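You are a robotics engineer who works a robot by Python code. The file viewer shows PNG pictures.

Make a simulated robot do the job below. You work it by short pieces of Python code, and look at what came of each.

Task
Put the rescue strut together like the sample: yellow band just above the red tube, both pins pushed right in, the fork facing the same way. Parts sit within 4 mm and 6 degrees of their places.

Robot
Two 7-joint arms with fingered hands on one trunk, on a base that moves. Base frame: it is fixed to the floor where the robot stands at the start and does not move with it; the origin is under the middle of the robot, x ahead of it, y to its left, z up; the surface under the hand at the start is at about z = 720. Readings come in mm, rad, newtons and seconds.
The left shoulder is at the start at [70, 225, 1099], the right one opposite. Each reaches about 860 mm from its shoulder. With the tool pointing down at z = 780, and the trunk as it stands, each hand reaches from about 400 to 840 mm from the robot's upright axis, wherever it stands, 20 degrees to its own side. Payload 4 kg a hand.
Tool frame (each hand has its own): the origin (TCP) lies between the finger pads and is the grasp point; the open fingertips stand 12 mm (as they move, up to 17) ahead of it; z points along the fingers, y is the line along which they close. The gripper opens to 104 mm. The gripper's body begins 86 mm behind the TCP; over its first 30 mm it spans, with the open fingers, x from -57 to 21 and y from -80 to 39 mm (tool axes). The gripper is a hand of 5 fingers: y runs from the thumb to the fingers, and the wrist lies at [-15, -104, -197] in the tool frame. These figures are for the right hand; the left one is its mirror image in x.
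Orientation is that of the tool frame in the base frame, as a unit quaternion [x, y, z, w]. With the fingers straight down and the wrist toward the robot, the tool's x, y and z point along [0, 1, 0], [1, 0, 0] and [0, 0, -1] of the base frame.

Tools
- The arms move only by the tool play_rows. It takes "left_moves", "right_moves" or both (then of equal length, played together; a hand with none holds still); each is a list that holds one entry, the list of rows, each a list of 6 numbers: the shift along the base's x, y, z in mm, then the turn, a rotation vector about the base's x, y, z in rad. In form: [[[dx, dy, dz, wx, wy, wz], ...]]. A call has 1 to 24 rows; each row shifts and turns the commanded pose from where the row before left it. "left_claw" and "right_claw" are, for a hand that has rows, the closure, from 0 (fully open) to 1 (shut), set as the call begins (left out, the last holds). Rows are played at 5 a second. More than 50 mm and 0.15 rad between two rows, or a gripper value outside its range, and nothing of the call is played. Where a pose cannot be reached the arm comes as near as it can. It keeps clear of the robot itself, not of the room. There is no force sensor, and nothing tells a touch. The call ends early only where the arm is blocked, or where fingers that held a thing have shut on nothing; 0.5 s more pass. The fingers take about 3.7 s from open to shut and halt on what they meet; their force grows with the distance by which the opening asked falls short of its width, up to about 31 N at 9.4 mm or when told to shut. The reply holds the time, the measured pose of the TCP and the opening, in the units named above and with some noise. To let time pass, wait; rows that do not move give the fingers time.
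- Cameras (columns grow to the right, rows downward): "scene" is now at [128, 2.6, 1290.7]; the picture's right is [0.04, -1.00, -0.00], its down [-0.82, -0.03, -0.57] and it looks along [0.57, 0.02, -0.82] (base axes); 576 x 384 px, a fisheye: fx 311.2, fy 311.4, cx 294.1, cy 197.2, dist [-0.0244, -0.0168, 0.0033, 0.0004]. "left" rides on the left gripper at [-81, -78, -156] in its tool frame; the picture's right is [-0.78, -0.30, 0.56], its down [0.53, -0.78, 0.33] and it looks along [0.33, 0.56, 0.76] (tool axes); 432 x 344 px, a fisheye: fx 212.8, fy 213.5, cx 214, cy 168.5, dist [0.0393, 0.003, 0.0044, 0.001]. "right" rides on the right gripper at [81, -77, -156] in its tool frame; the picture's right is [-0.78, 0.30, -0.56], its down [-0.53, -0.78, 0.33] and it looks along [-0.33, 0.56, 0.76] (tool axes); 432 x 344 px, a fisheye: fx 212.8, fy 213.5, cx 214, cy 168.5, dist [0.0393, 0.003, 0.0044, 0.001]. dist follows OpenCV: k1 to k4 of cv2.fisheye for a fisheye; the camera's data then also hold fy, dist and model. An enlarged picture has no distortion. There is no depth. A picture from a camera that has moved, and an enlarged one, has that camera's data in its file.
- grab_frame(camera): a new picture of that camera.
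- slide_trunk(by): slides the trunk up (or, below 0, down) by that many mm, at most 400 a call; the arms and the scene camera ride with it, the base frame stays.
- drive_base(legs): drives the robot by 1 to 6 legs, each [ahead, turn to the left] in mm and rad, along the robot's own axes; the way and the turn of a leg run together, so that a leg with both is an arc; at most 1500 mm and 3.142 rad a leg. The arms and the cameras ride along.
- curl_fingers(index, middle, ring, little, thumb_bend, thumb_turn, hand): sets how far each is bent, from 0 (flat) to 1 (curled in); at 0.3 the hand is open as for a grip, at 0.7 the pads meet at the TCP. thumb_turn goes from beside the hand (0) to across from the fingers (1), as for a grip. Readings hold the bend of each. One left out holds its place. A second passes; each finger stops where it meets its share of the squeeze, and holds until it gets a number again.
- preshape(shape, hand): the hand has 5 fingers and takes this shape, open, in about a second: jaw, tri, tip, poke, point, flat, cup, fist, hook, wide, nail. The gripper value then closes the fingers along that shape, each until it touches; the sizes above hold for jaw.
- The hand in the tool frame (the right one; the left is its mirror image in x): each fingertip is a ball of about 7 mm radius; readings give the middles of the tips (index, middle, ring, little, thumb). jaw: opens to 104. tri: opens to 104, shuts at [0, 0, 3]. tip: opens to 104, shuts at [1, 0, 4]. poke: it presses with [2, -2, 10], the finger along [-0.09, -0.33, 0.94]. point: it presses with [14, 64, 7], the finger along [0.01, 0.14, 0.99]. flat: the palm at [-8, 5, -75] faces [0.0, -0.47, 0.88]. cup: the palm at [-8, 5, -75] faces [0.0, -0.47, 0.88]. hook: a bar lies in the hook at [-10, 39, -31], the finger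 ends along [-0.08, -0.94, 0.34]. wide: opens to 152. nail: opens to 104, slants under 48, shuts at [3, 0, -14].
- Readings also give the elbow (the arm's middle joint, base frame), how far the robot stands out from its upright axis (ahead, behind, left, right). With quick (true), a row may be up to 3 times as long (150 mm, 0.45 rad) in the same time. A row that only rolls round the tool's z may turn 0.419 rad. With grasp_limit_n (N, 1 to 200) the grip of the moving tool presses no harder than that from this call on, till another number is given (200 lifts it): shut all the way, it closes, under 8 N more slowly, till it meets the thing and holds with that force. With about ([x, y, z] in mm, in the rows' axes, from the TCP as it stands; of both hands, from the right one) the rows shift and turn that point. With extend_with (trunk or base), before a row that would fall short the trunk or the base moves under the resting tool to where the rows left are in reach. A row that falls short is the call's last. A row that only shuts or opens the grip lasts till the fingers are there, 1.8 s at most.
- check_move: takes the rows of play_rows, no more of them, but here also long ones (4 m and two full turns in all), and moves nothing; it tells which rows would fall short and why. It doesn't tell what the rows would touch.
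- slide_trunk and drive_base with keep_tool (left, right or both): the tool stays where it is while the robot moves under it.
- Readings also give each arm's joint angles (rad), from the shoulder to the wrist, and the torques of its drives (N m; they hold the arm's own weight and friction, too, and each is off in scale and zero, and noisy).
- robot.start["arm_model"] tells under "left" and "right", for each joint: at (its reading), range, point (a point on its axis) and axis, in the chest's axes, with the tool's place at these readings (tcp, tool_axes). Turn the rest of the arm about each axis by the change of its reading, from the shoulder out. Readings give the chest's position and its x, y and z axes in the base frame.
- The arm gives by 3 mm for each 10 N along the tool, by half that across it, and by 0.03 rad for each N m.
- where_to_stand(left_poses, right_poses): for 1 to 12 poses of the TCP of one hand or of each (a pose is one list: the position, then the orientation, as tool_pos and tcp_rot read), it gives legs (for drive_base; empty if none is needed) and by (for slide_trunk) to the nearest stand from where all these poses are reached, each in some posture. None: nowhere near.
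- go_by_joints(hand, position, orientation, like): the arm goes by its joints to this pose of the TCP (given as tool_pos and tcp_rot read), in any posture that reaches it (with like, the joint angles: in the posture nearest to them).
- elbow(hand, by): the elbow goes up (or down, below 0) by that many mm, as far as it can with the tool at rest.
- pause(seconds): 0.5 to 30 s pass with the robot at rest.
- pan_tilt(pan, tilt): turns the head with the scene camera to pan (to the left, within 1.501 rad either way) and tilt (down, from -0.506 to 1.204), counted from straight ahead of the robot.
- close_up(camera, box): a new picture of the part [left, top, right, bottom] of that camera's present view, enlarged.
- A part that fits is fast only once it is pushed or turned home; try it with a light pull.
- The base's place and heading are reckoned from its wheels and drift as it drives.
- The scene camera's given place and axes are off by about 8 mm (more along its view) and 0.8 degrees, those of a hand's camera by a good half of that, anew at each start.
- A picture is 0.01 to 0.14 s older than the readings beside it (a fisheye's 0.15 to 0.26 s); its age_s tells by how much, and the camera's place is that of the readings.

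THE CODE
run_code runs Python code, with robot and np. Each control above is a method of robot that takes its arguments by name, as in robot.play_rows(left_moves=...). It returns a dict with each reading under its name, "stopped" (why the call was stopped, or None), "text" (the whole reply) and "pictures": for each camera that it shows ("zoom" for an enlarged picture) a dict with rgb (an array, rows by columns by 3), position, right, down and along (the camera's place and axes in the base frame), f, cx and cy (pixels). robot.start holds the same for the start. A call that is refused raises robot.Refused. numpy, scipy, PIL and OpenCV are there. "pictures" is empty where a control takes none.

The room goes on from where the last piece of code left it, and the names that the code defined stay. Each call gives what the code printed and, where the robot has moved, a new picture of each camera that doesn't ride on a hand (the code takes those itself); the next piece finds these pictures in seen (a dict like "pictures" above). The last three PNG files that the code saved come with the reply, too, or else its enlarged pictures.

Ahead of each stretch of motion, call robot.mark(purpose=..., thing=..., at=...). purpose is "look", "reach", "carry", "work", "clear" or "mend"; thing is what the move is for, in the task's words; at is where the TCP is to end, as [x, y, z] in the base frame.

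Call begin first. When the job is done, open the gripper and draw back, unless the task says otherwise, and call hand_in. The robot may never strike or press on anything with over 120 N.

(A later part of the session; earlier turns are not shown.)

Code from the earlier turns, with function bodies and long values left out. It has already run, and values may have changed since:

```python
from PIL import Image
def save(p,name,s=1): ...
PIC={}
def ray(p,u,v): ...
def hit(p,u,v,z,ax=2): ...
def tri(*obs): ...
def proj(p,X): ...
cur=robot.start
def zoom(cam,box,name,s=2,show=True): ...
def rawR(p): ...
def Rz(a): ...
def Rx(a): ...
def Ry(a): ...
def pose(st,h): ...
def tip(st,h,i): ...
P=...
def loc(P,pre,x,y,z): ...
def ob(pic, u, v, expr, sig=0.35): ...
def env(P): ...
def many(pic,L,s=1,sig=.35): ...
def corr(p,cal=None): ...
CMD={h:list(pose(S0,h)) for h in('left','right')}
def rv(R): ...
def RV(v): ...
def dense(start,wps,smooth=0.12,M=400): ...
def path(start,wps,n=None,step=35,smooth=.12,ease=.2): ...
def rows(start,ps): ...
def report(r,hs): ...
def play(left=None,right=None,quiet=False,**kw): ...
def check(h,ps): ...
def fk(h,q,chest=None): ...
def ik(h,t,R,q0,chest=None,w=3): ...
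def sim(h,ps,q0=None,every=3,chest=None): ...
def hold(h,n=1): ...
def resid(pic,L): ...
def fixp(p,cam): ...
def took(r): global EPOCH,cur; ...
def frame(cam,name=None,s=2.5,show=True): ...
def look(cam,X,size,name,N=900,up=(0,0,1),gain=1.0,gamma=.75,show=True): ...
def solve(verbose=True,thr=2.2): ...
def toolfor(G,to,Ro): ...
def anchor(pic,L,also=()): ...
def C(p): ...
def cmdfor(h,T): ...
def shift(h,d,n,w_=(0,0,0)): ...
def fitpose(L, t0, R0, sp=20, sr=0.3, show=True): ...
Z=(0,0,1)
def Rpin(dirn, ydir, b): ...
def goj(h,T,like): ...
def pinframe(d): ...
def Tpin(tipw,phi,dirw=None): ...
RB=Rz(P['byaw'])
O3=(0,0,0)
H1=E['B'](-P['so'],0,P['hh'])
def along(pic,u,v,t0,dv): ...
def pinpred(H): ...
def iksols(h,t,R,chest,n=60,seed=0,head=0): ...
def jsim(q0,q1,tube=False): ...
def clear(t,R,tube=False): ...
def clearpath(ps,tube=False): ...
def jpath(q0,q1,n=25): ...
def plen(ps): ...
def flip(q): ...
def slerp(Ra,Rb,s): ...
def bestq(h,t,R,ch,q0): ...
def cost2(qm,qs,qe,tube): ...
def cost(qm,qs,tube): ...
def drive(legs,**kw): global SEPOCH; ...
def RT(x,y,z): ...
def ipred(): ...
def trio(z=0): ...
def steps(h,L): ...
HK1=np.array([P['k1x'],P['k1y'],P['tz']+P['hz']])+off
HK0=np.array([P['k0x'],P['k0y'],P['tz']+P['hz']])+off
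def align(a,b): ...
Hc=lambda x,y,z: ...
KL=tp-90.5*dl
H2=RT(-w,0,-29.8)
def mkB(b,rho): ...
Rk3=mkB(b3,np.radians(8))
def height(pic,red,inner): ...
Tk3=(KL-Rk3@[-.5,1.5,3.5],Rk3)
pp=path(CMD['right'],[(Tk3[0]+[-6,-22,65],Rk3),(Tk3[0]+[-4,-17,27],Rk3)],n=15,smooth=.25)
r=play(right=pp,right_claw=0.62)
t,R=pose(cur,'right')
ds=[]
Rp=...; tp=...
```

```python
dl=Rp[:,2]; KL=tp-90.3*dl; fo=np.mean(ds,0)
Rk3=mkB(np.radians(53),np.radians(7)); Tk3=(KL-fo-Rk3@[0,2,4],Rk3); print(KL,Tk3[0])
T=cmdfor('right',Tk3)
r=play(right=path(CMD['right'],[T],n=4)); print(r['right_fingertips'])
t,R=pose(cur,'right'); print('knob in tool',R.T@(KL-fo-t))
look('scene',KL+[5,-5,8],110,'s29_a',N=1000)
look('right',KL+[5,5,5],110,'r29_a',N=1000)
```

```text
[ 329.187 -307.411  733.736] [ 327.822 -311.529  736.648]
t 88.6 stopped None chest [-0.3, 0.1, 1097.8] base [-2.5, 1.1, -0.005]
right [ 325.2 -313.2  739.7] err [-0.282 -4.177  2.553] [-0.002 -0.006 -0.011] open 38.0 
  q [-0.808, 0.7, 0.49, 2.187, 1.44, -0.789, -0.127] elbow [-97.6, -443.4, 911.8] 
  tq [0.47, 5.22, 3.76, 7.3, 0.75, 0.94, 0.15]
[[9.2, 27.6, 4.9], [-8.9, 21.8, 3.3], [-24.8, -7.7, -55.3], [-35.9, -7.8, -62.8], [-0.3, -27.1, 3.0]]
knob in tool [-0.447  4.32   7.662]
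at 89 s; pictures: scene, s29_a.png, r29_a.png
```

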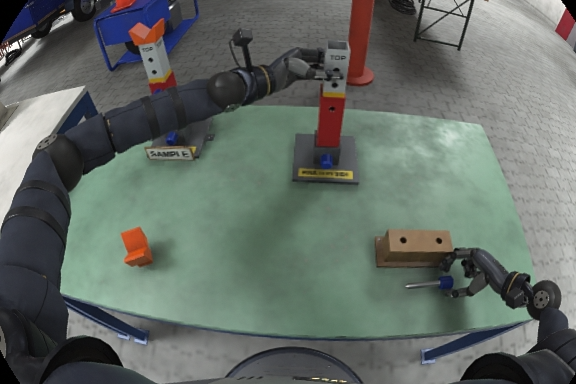

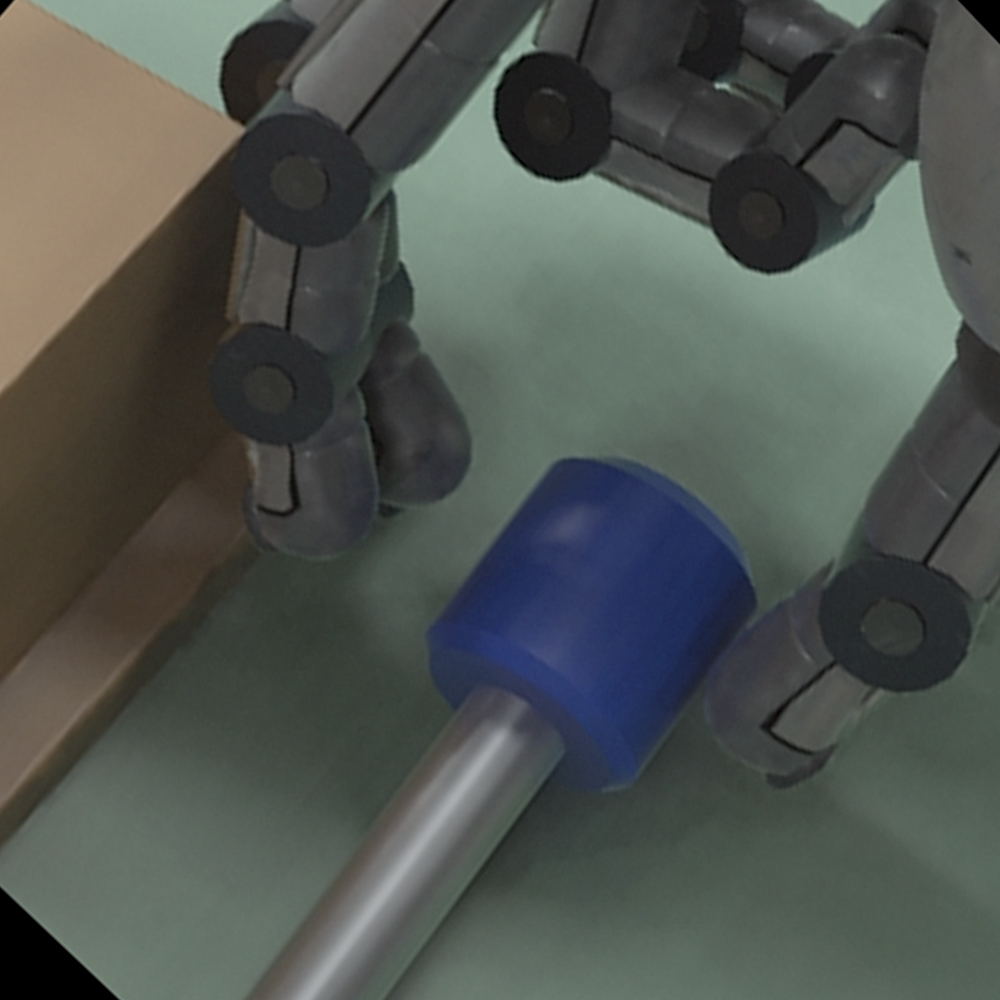

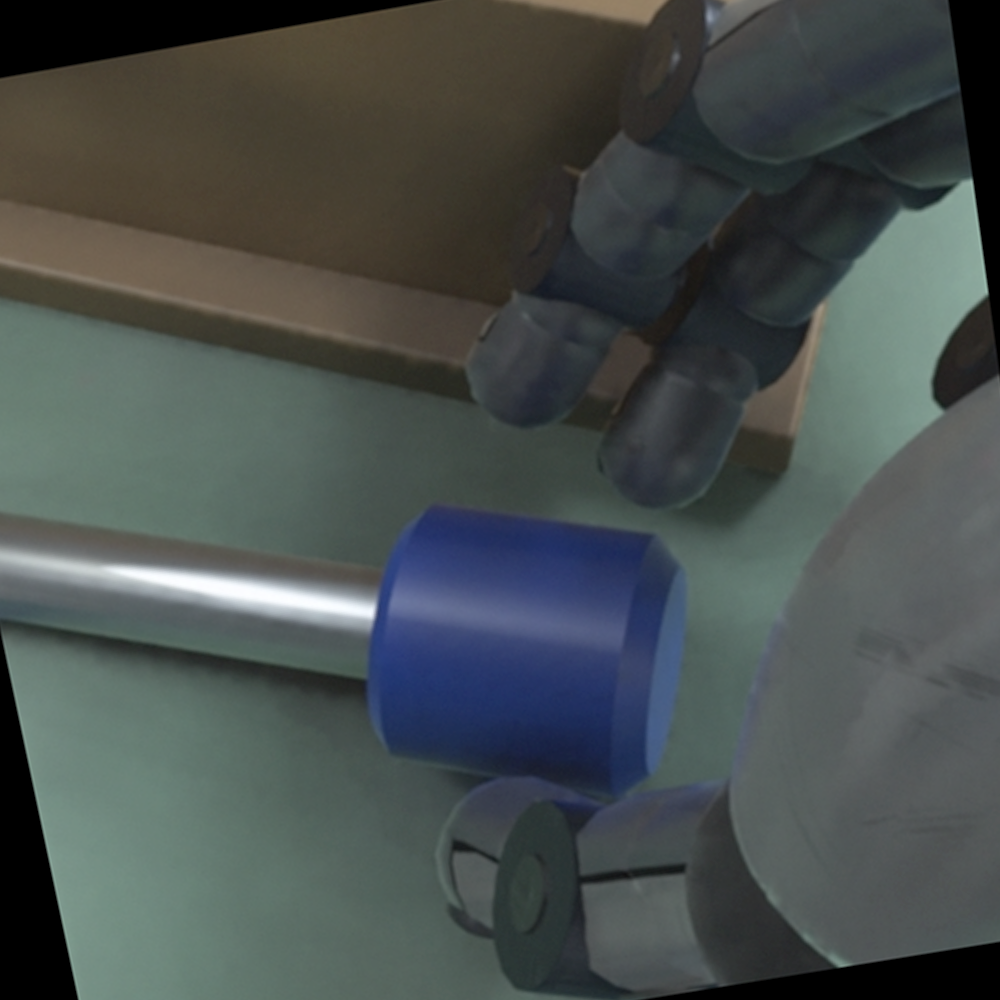

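```python
PIC['s29_a']['shift']=PIC['s28_a']['shift'];PIC['r29_a']['shift']=PIC['r28_a']['shift']
t,R=pose(cur,'right'); ds=[]
for i,a,b in [(0,(312,492),(530,365)),(1,(410,443),(662,446)),(4,(775,705),(512,852))]:
    X,e=tri((C('s29_a'),*a),(C('r29_a'),*b)); ds.append(X-tip(cur,'right',i)); print(i,X,e,ds[-1])
tp,Rp=fitpose([('s29_a',309,995,O3,Z),('s29_a',515,727,(0,0,-77)),('s29_a',654,530,O3,Z),('r29_a',2,568,O3,Z),('r29_a',374,622,O3,Z),('r29_a',667,672,(0,0,-106)),('r29_a',413,630,(0,0,-78.5))],tp,Rp,sp=2)
dl=Rp[:,2]; KL=tp-90.3*dl; fo=np.mean(ds,0); print(tp,dl,KL,fo,'knob in tool',R.T@(KL-fo-t),R.T@dl)
```

```text
0 [ 351.918 -300.91   742.175] [0.7, 0.7] [ 0.389 -0.435 -1.43 ]
1 [ 350.35  -317.108  733.843] [0.5, 0.5] [ 2.165  0.132 -1.303]
4 [ 297.97  -312.315  732.509] [0.6, 0.6] [-0.68   1.911 -1.065]
res mm [0.81 0.37 0.6  0.64 0.1  0.55 0.68] sd [0.764 0.28  1.523 0.024 0.298 0.036]
[ 320.425 -217.702  721.632] [-0.004  0.995 -0.123] [ 320.804 -307.521  732.734] [ 0.625  0.536 -1.266] knob in tool [ 2.216 -5.24   7.195] [0.788 0.065 0.616]
at 89 s; pictures: none, as the robot has not moved
```

```python
r=play(right=shift('right',[-5.5,1.5,0.3],2,(0,0,-.055))); print(r['right_fingertips'])
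t,R=pose(cur,'right'); print('knob in tool',R.T@(KL-fo-t),R.T@dl)
look('scene',KL+[5,-5,8],110,'s30_a',N=1000)
look('right',KL+[5,5,5],110,'r30_a',N=1000)
```

```text
t 89.9 stopped None chest [0.1, 0.3, 1097.8] base [-2.4, 1.1, -0.004]
right [ 319.2 -309.2  737.8] err [-0.782 -1.677  0.353] [-0.001  0.002 -0.008] open 40.9 
  q [-0.843, 0.654, 0.501, 2.224, 1.381, -0.763, -0.079] elbow [-108.4, -433.3, 915.0] 
  tq [1.22, 5.86, 4.7, 6.9, 0.8, 1.19, 0.14]
[[9.2, 27.6, 4.9], [-8.8, 32.1, 3.7], [-24.8, -7.7, -55.3], [-35.9, -7.8, -62.8], [-0.3, -27.1, 3.0]]
knob in tool [-1.022  0.558  3.917] [0.793 0.014 0.613]
at 90 s; pictures: scene, s30_a.png, r30_a.png
```

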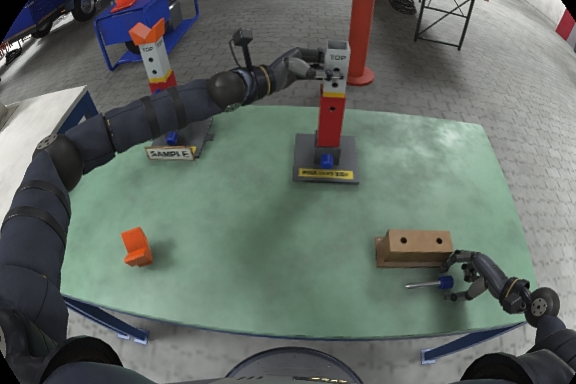

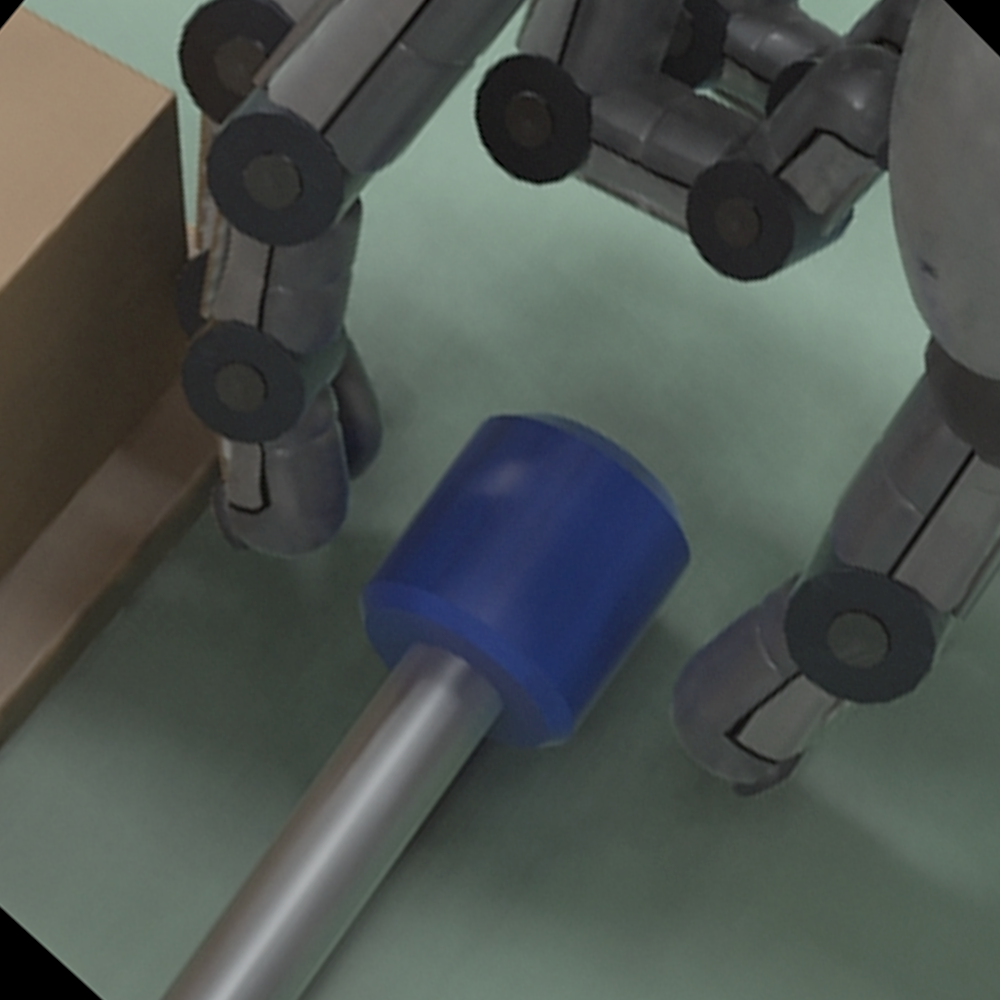

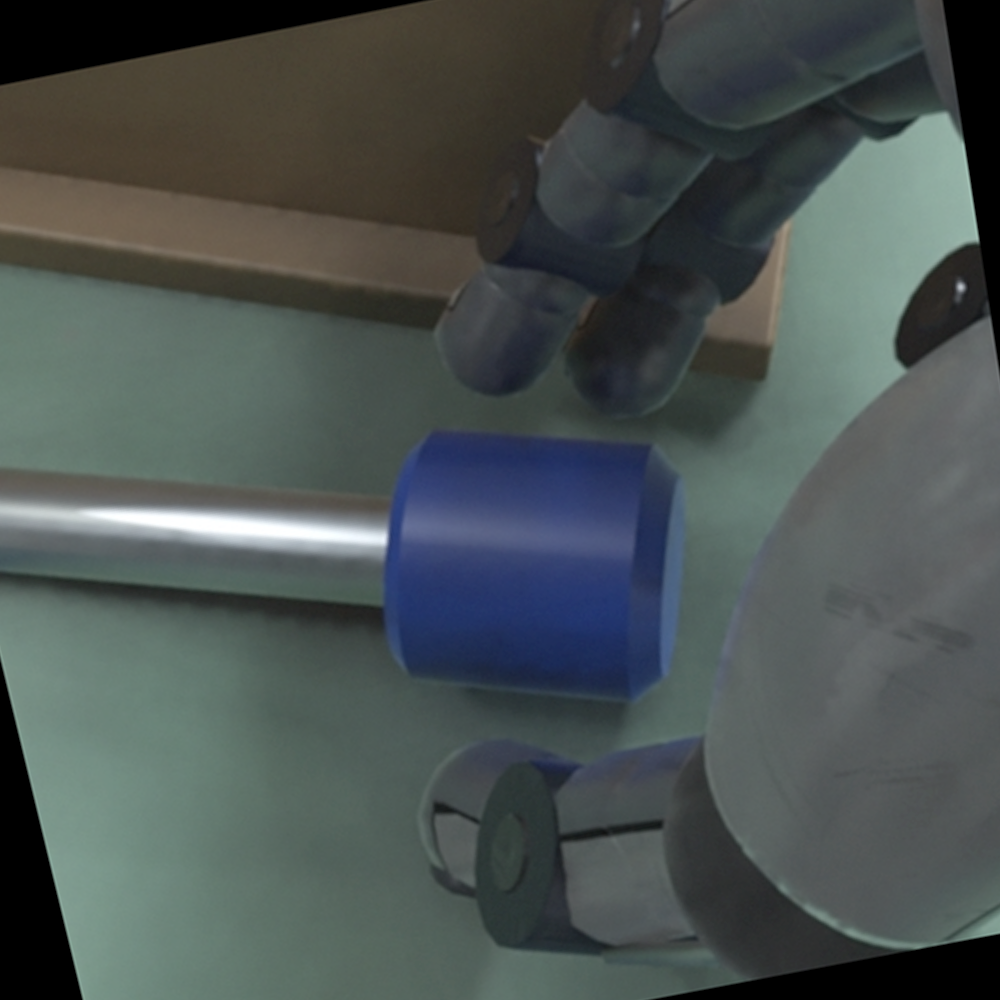

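```python
r=play(right=hold('right'),right_claw=0.81); print(r['right_fingertips'],r['right_bend'])
look('scene',KL+[5,-5,8],110,'s31_a',N=800)
look('right',KL+[5,5,5],110,'r31_a',N=800)
```

```text
t 91.2 stopped None chest [-0.3, -0.4, 1096.8] base [-2.5, 1.1, -0.004]
right [ 320.5 -308.5  737.9] err [ 0.518 -0.977  0.453] [ 0.001 -0.004 -0.004] open 21.3 
  q [-0.84, 0.66, 0.499, 2.222, 1.386, -0.764, -0.082] elbow [-108.4, -433.2, 915.8] 
  tq [-1.0, 5.05, 4.97, 5.87, 0.36, 0.68, 0.11]
[[9.5, 17.1, 4.3], [-8.5, 17.1, 3.9], [-25.1, -6.8, -59.6], [-35.8, -7.0, -66.2], [-0.2, -19.9, 3.1]] [0.62, 0.62, 0.98, 0.99, 0.61, 1.0]
at 91 s; pictures: scene, s31_a.png, r31_a.png
```

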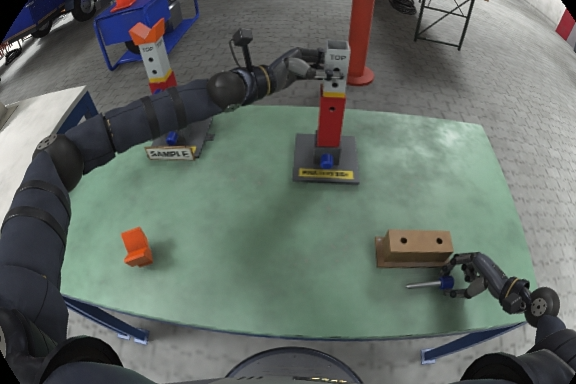

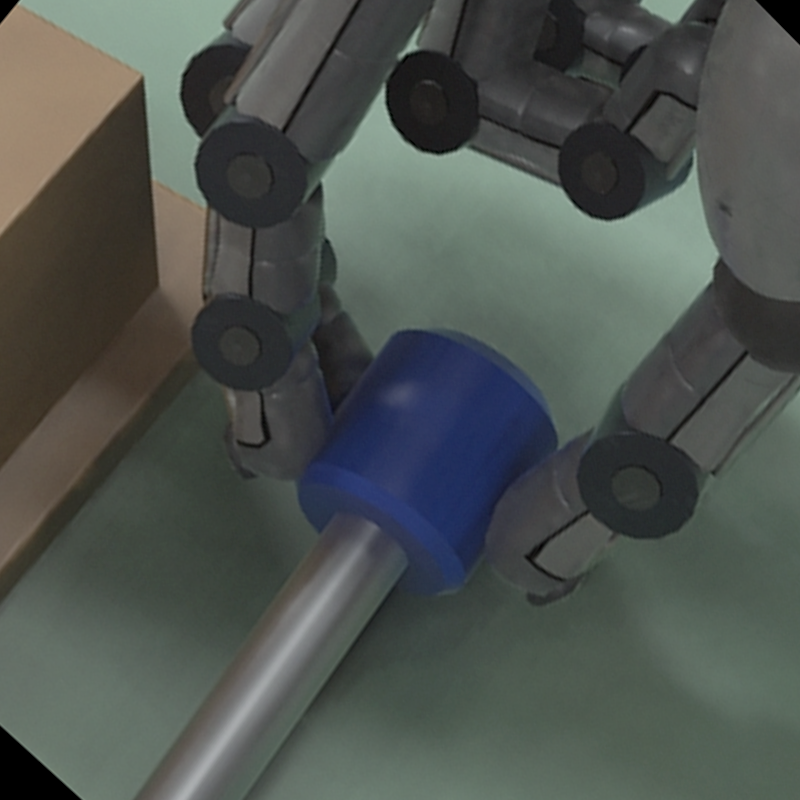

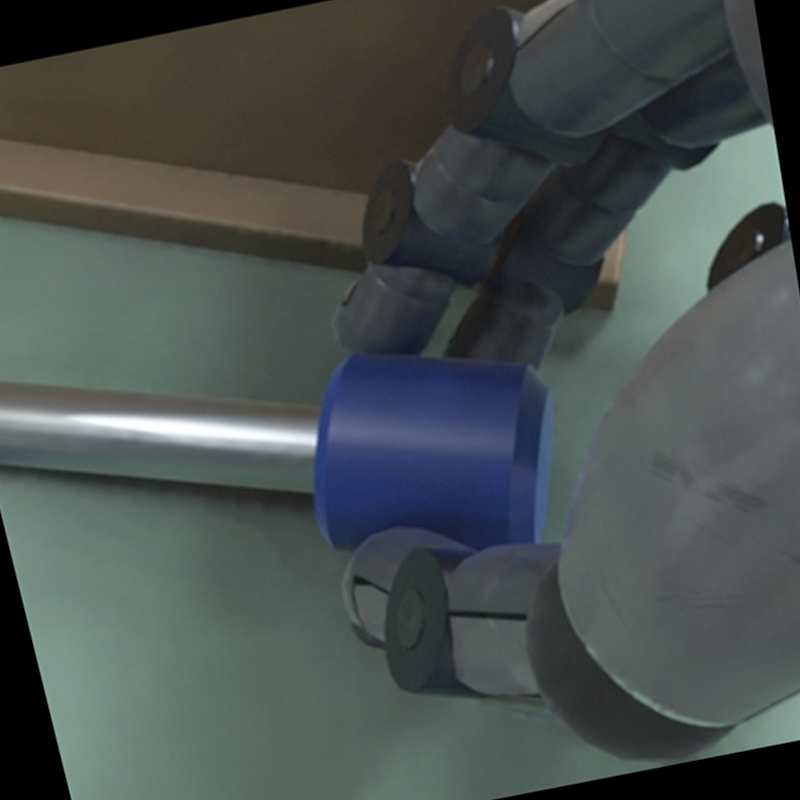

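```python
robot.mark(purpose='carry',thing='upper pin',at=[520,-63,902])
r=play(right=shift('right',[-3,0,45],4)); print(r['right_fingertips'])
t,R=pose(cur,'right')
look('scene',t+[0,40,-8],150,'s32_a',N=1000)
look('right',t+[0,35,-8],140,'r32_a',N=1000)
```

```text
t 92.5 stopped None chest [-0.4, -0.5, 1096.8] base [-2.5, 1.1, -0.004]
right [ 318.6 -308.1  785.4] err [ 1.618 -0.577  2.953] [ 0.001 -0.004 -0.004] open 21.2 
  q [-0.881, 0.686, 0.628, 2.325, 1.403, -0.833, 0.03] elbow [-112.8, -442.9, 925.4] 
  tq [-0.78, 4.67, 4.88, 5.49, 0.38, 0.92, 0.1]
[[8.6, 17.0, 3.7], [-8.9, 17.3, 5.9], [-24.8, -5.1, -63.3], [-37.3, -5.7, -70.0], [-0.2, -19.9, 3.1]]
at 93 s; pictures: scene, s32_a.png, r32_a.png
```

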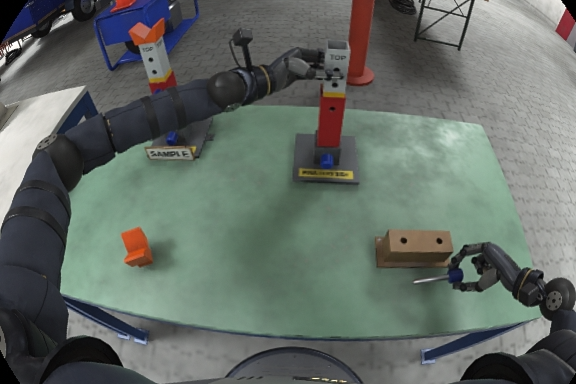

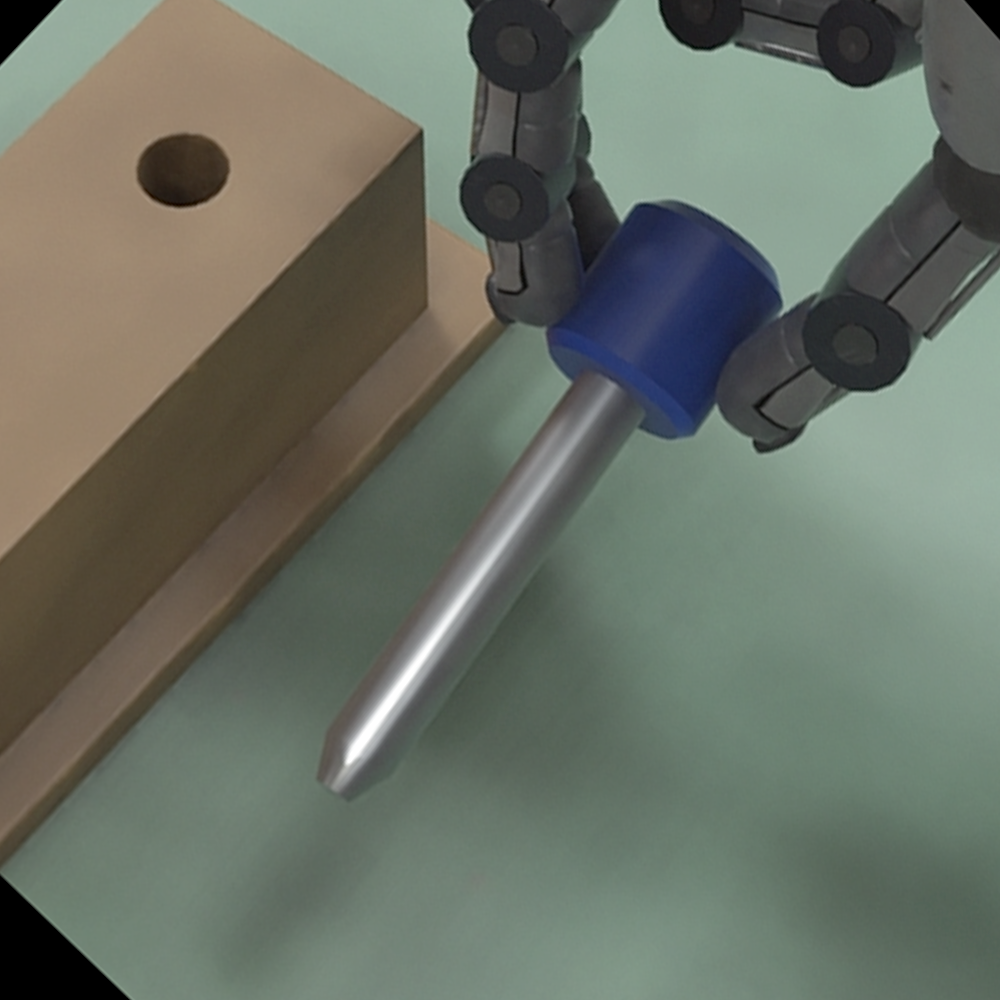

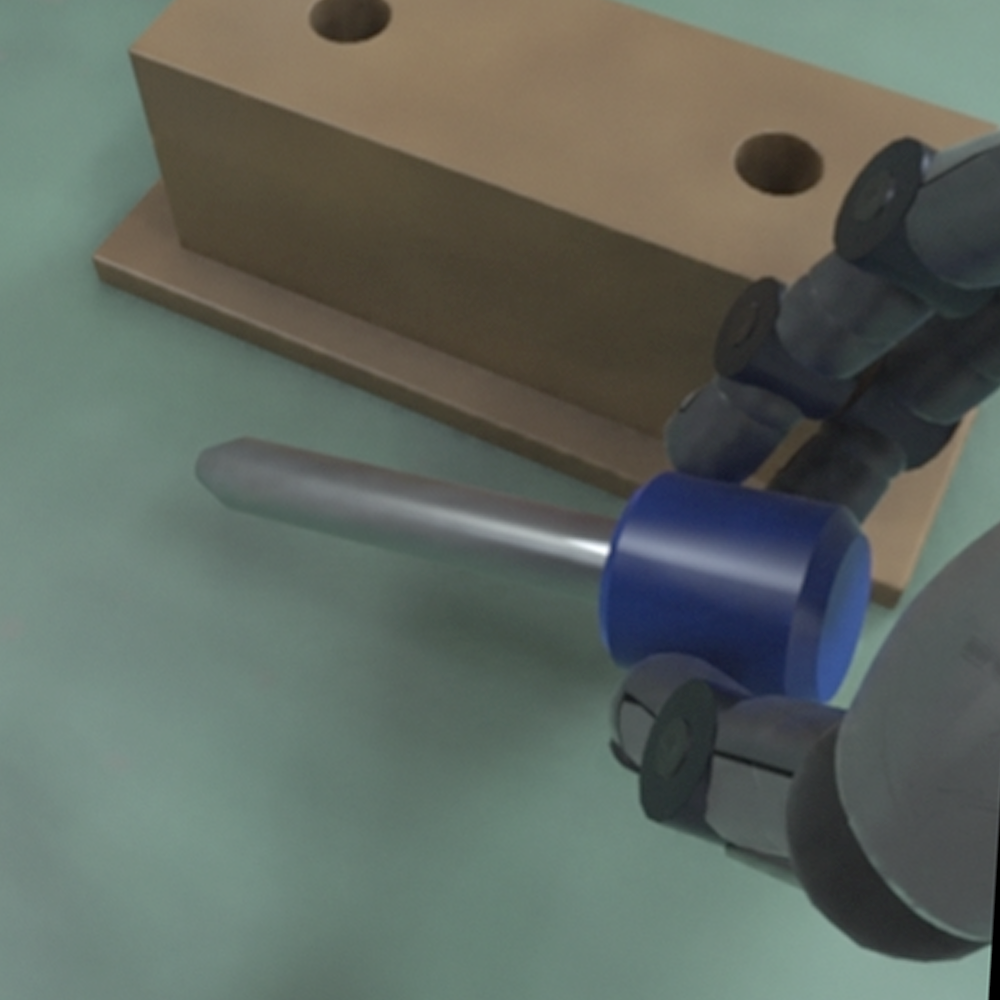

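```python
anchor('s32_a',[(183,170,HK1),(424,128,Hc(-P['ha'],-P['hb'],P['hz']))])
anchor('r32_a',[(779,164,HK1),(350,18,HK0),(131,51,Hc(-P['ha'],P['hb'],P['hz']))])
tp,Rp=fitpose([('s32_a',364,752,(0,0,-9.5)),('s32_a',616,396,(0,0,-77)),('s32_a',712,253,O3,Z),('r32_a',241,474,(0,0,-9.5)),('r32_a',610,557,O3,Z),('r32_a',845,623,(0,0,-106))],tp+[0,0,35],Rp)
LP=104; dp=R.T@Rp[:,2]; ap=R.T@(tp-t)-105*dp; print(Rp[:,2],dp,np.degrees(np.arctan2(dp[0],dp[2])),'knob mid',ap+15*dp)
for ph in (85,100):
    Tp=Tpin(H2-RB@[22,0,0],np.radians(ph)); Ti=Tpin(H2+RB@[76,0,0],np.radians(ph)); c=CMD['right']
    pc=path(c,[(c[0]+[5,5,70],slerp(c[1],Tp[1],.12)),Tp],n=22,smooth=.25); print(ph,plen(pc)); q2=sim('right',pc,every=7); sim('right',path(Tp,[Ti],n=3),q2)
    print([(t+R@(ap+LP*dp)).round().tolist() for t,R in pc[:14:2]])
    check('right',pc+[Ti])
```

```text
s32_a shift [0.872 0.524 0.145] spread [0.43 0.43]
r32_a shift [-0.02  -1.131 -0.754] spread [0.62 0.33 0.35]
res mm [0.12 0.38 0.1  0.27 0.77 0.37] sd [0.311 0.181 0.521 0.011 0.295 0.055]
[-0.024  0.972 -0.242] [ 0.714 -0.017  0.703] 45.43213994436096 knob mid [-4.429 -1.032  7.41 ]
85 (355, np.float64(2.36))
0 [-0.88  0.69  0.64  2.34  1.41 -0.85  0.08] e0.0 elb [-110. -446.  928.] wr [ 200. -426.  938.]
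7 [-0.6   0.89  0.5   2.42  1.29 -1.    1.26] e0.0 elb [ -28. -489.  922.] wr [ 254. -383.  995.]
14 [ 0.    0.65 -0.05  2.36  0.98 -1.26  2.34] e0.0 elb [  89. -424.  834.] wr [ 321. -290.  991.]
21 [ 0.22  0.24 -0.22  2.24  0.7  -1.43  2.98] e0.0 elb [ 158. -301.  787.] wr [ 366. -203.  996.]
0 [ 0.29  0.23 -0.22  2.14  0.72 -1.41  2.95] e0.0 elb [ 180. -297.  794.] wr [ 396. -204.  996.]
2 [ 0.45  0.2  -0.23  1.89  0.75 -1.35  2.87] e0.0 elb [ 227. -287.  813.] wr [ 464. -205.  996.]
[[316.0, -220.0, 762.0], [327.0, -212.0, 801.0], [352.0, -194.0, 845.0], [386.0, -170.0, 867.0], [423.0, -148.0, 882.0], [460.0, -129.0, 893.0], [495.0, -113.0, 902.0]]
every row is in reach
right fingertips at the last pose, as now bent (base frame): [[623.0, -71.0, 884.0], [612.0, -58.0, 885.0], [552.0, -97.0, 905.0], [540.0, -92.0, 907.0], [618.0, -69.0, 921.0]]
100 (356, np.float64(2.21))
0 [-0.88  0.69  0.64  2.34  1.4  -0.85  0.08] e0.0 elb [-111. -445.  928.] wr [ 199. -425.  938.]
7 [-0.56  0.83  0.49  2.49  1.13 -1.07  1.3 ] e0.0 elb [ -31. -474.  904.] wr [ 244. -367. 1001.]
14 [ 0.08  0.53 -0.09  2.44  0.75 -1.51  2.32] e0.0 elb [ 112. -391.  814.] wr [ 312. -262. 1014.]
21 [ 0.32  0.13 -0.26  2.26  0.47 -1.72  2.88] e0.0 elb [ 190. -263.  791.] wr [ 367. -174. 1031.]
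0 [ 0.38  0.12 -0.25  2.16  0.48 -1.69  2.86] e0.0 elb [ 208. -261.  799.] wr [ 397. -175. 1031.]
2 [ 0.52  0.1  -0.24  1.9   0.51 -1.6   2.78] e0.0 elb [ 249. -255.  821.] wr [ 465. -176. 1031.]
[[317.0, -220.0, 762.0], [328.0, -212.0, 800.0], [354.0, -195.0, 842.0], [389.0, -171.0, 862.0], [426.0, -149.0, 876.0], [462.0, -130.0, 888.0], [497.0, -113.0, 896.0]]
every row is in reach
right fingertips at the last pose, as now bent (base frame): [[623.0, -75.0, 887.0], [612.0, -63.0, 885.0], [552.0, -95.0, 914.0], [540.0, -90.0, 915.0], [618.0, -64.0, 922.0]]
at 93 s; pictures: scene
```

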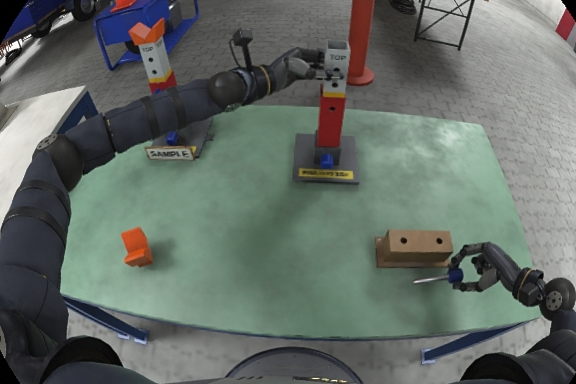

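```python
ap=np.array([-2,-1,5.])-15*dp; phi2=np.radians(102)
Tp=Tpin(H2-RB@[20,0,0],phi2); c=CMD['right']
pc=path(c,[(c[0]+[10,5,70],slerp(c[1],Tp[1],.12)),Tp],n=22,smooth=.25)
r=play(right=pc); print(r['right_fingertips']); report(r,['left'])
look('scene',H2+[-50,0,5],160,'s33_a',N=1100)
look('left',H2+[-50,0,0],170,'l33_a',N=1100)
look('right',H2+[-60,0,5],170,'r33_a',N=1100)
```

```text
t 97.4 stopped None chest [-0.3, -0.4, 1096.9] base [-2.5, 1.1, -0.004]
right [520.1 -64.9 901.2] err [ 2.015 -0.969 -0.97 ] [-0.004  0.002 -0.002] open 21.1 
  q [0.36, 0.182, -0.319, 2.25, 0.476, -1.723, 2.937] elbow [201.5, -276.8, 800.1] 
  tq [11.43, -0.41, 2.52, 5.67, -0.06, 1.04, 0.07]
[[9.5, 16.3, 4.3], [-8.8, 17.1, 3.7], [-25.4, -4.0, -65.4], [-37.0, -6.0, -70.1], [1.4, -19.3, 3.5]]
t 97.4 stopped None chest [-0.3, -0.4, 1096.9] base [-2.5, 1.1, -0.004]
left [658.6 -63.7 986.3] err [-0.2 -0.3 -0.6] [-0.005 -0.002 -0.   ] open 28.4 
  q [1.349, 0.511, -1.548, 1.433, -2.32, -0.023, -1.063] elbow [356.3, 368.3, 1033.2] 
  tq [20.02, -0.37, 9.61, 2.02, 0.08, -1.49, 0.02]
at 97 s; pictures: scene, s33_a.png, l33_a.png, r33_a.png
```

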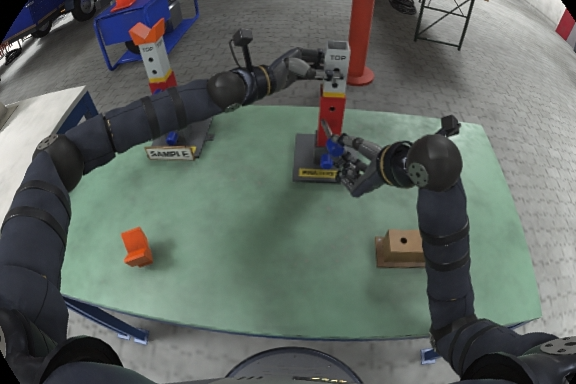

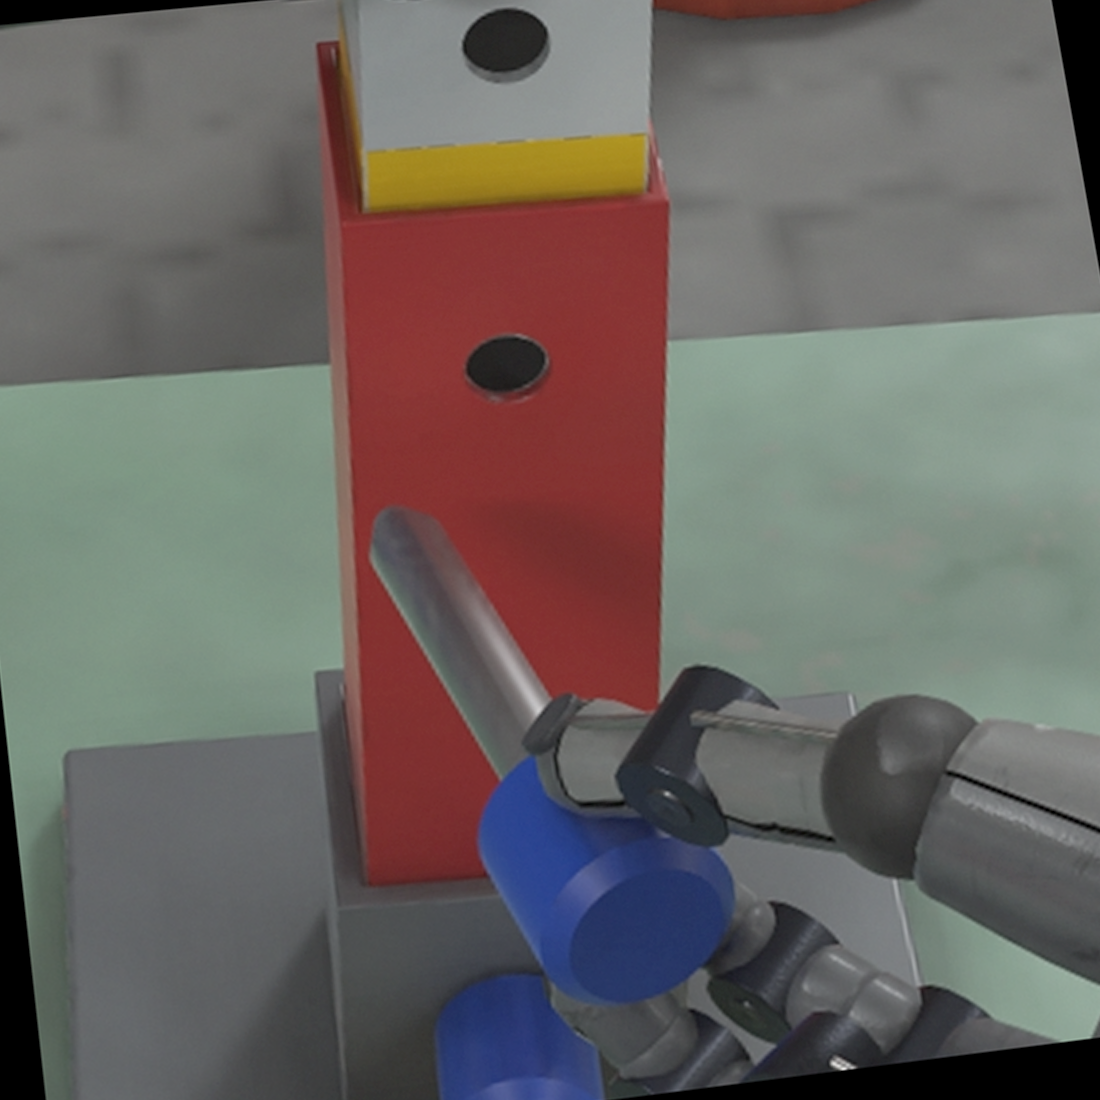

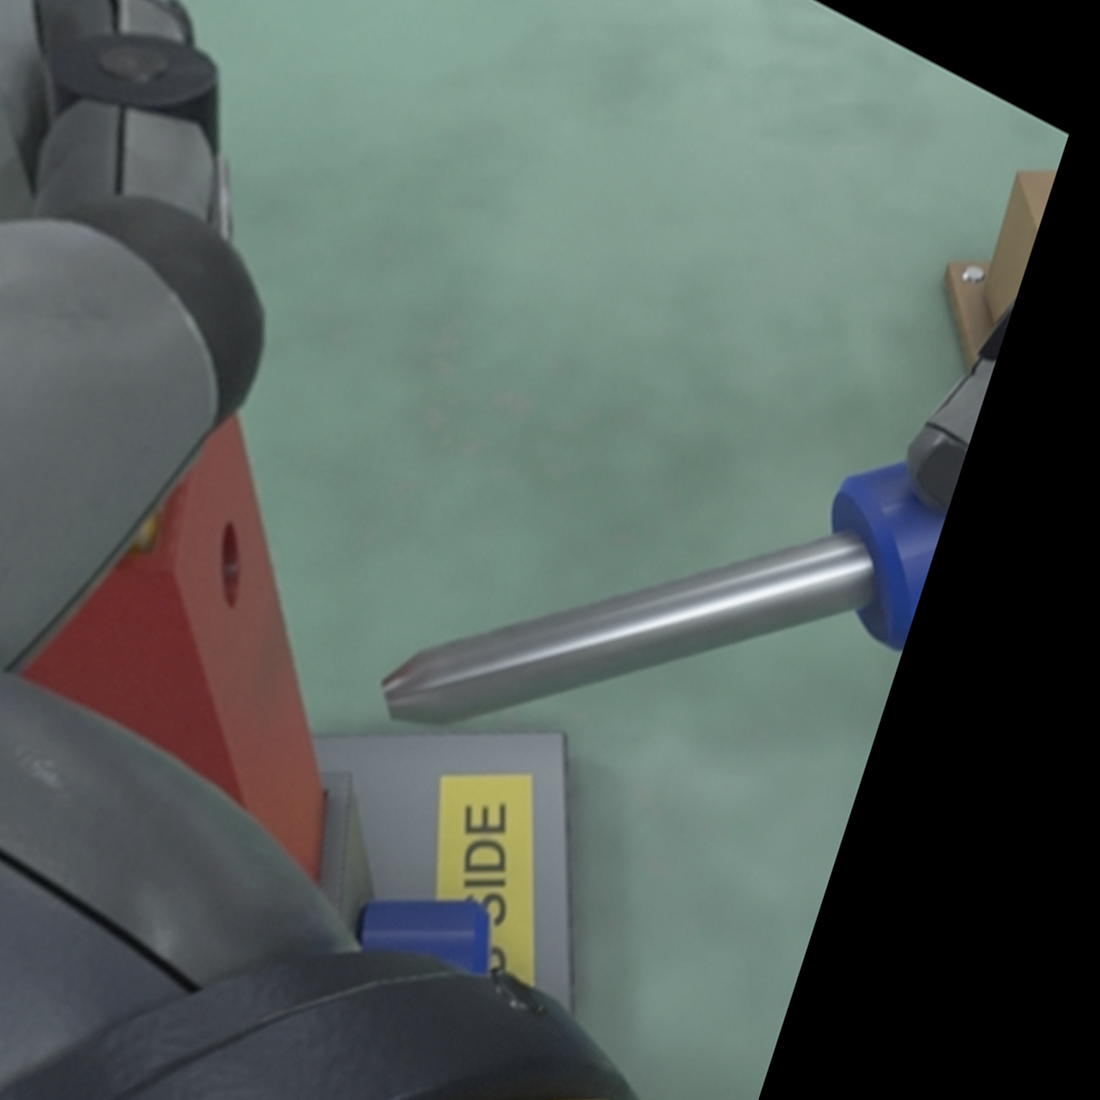

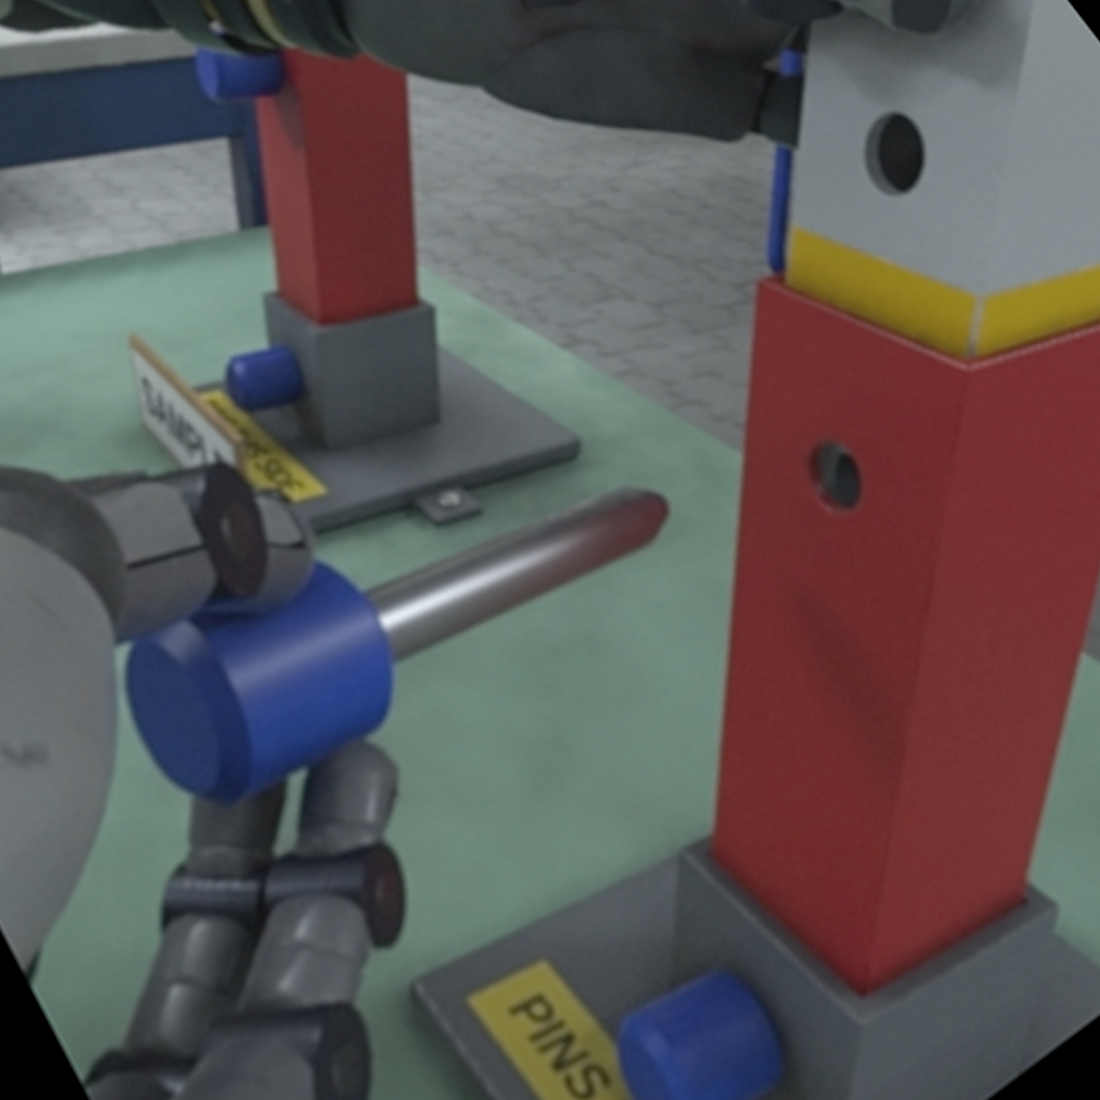

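View s33_a.png

```text
The path s33_a.png is not an absolute path, it should start with `/`. Maybe you meant /s33_a.png?
```

```python
import os
print(os.getcwd())
for n in ['s33_a','l33_a','r33_a']:
    Image.open(n+'.png').save(n+'.png')
    print(n,PIC[n]['position'],PIC[n]['along'],PIC[n]['f'])
print(H2,H1,RB,dp,ap,phi2,CMD)
```

```text
/workdir/runs/start0
s33_a [ 127.1    3.7 1289.1] [ 0.747 -0.1   -0.657] 4174.700236894215
l33_a [ 584.297   83.965 1084.561] [-0.024 -0.641 -0.767] 1536.994229865566
r33_a [ 466.996 -211.542 1013.013] [ 0.478  0.714 -0.511] 1361.282399946895
[629.663 -60.841 902.071] [624.26  -60.745 761.772] [[ 1.     0.018  0.   ]
 [-0.018  1.    -0.   ]
 [-0.     0.     1.   ]] [ 0.714 -0.017  0.703] [-12.709  -0.74   -5.548] 1.7802358370342162 {'left': [array([658.8, -63.4, 986.9]), array([[-0.01 ,  1.   , -0.02 ],
       [ 0.114, -0.018, -0.993],
       [-0.993, -0.012, -0.114]])], 'right': [array([518.085, -63.931, 902.17 ]), array([[ 0.7  , -0.021,  0.714],
       [-0.701, -0.208,  0.682],
       [ 0.134, -0.978, -0.16 ]])]}
at 97 s; pictures: s33_a.png, l33_a.png, r33_a.png
```

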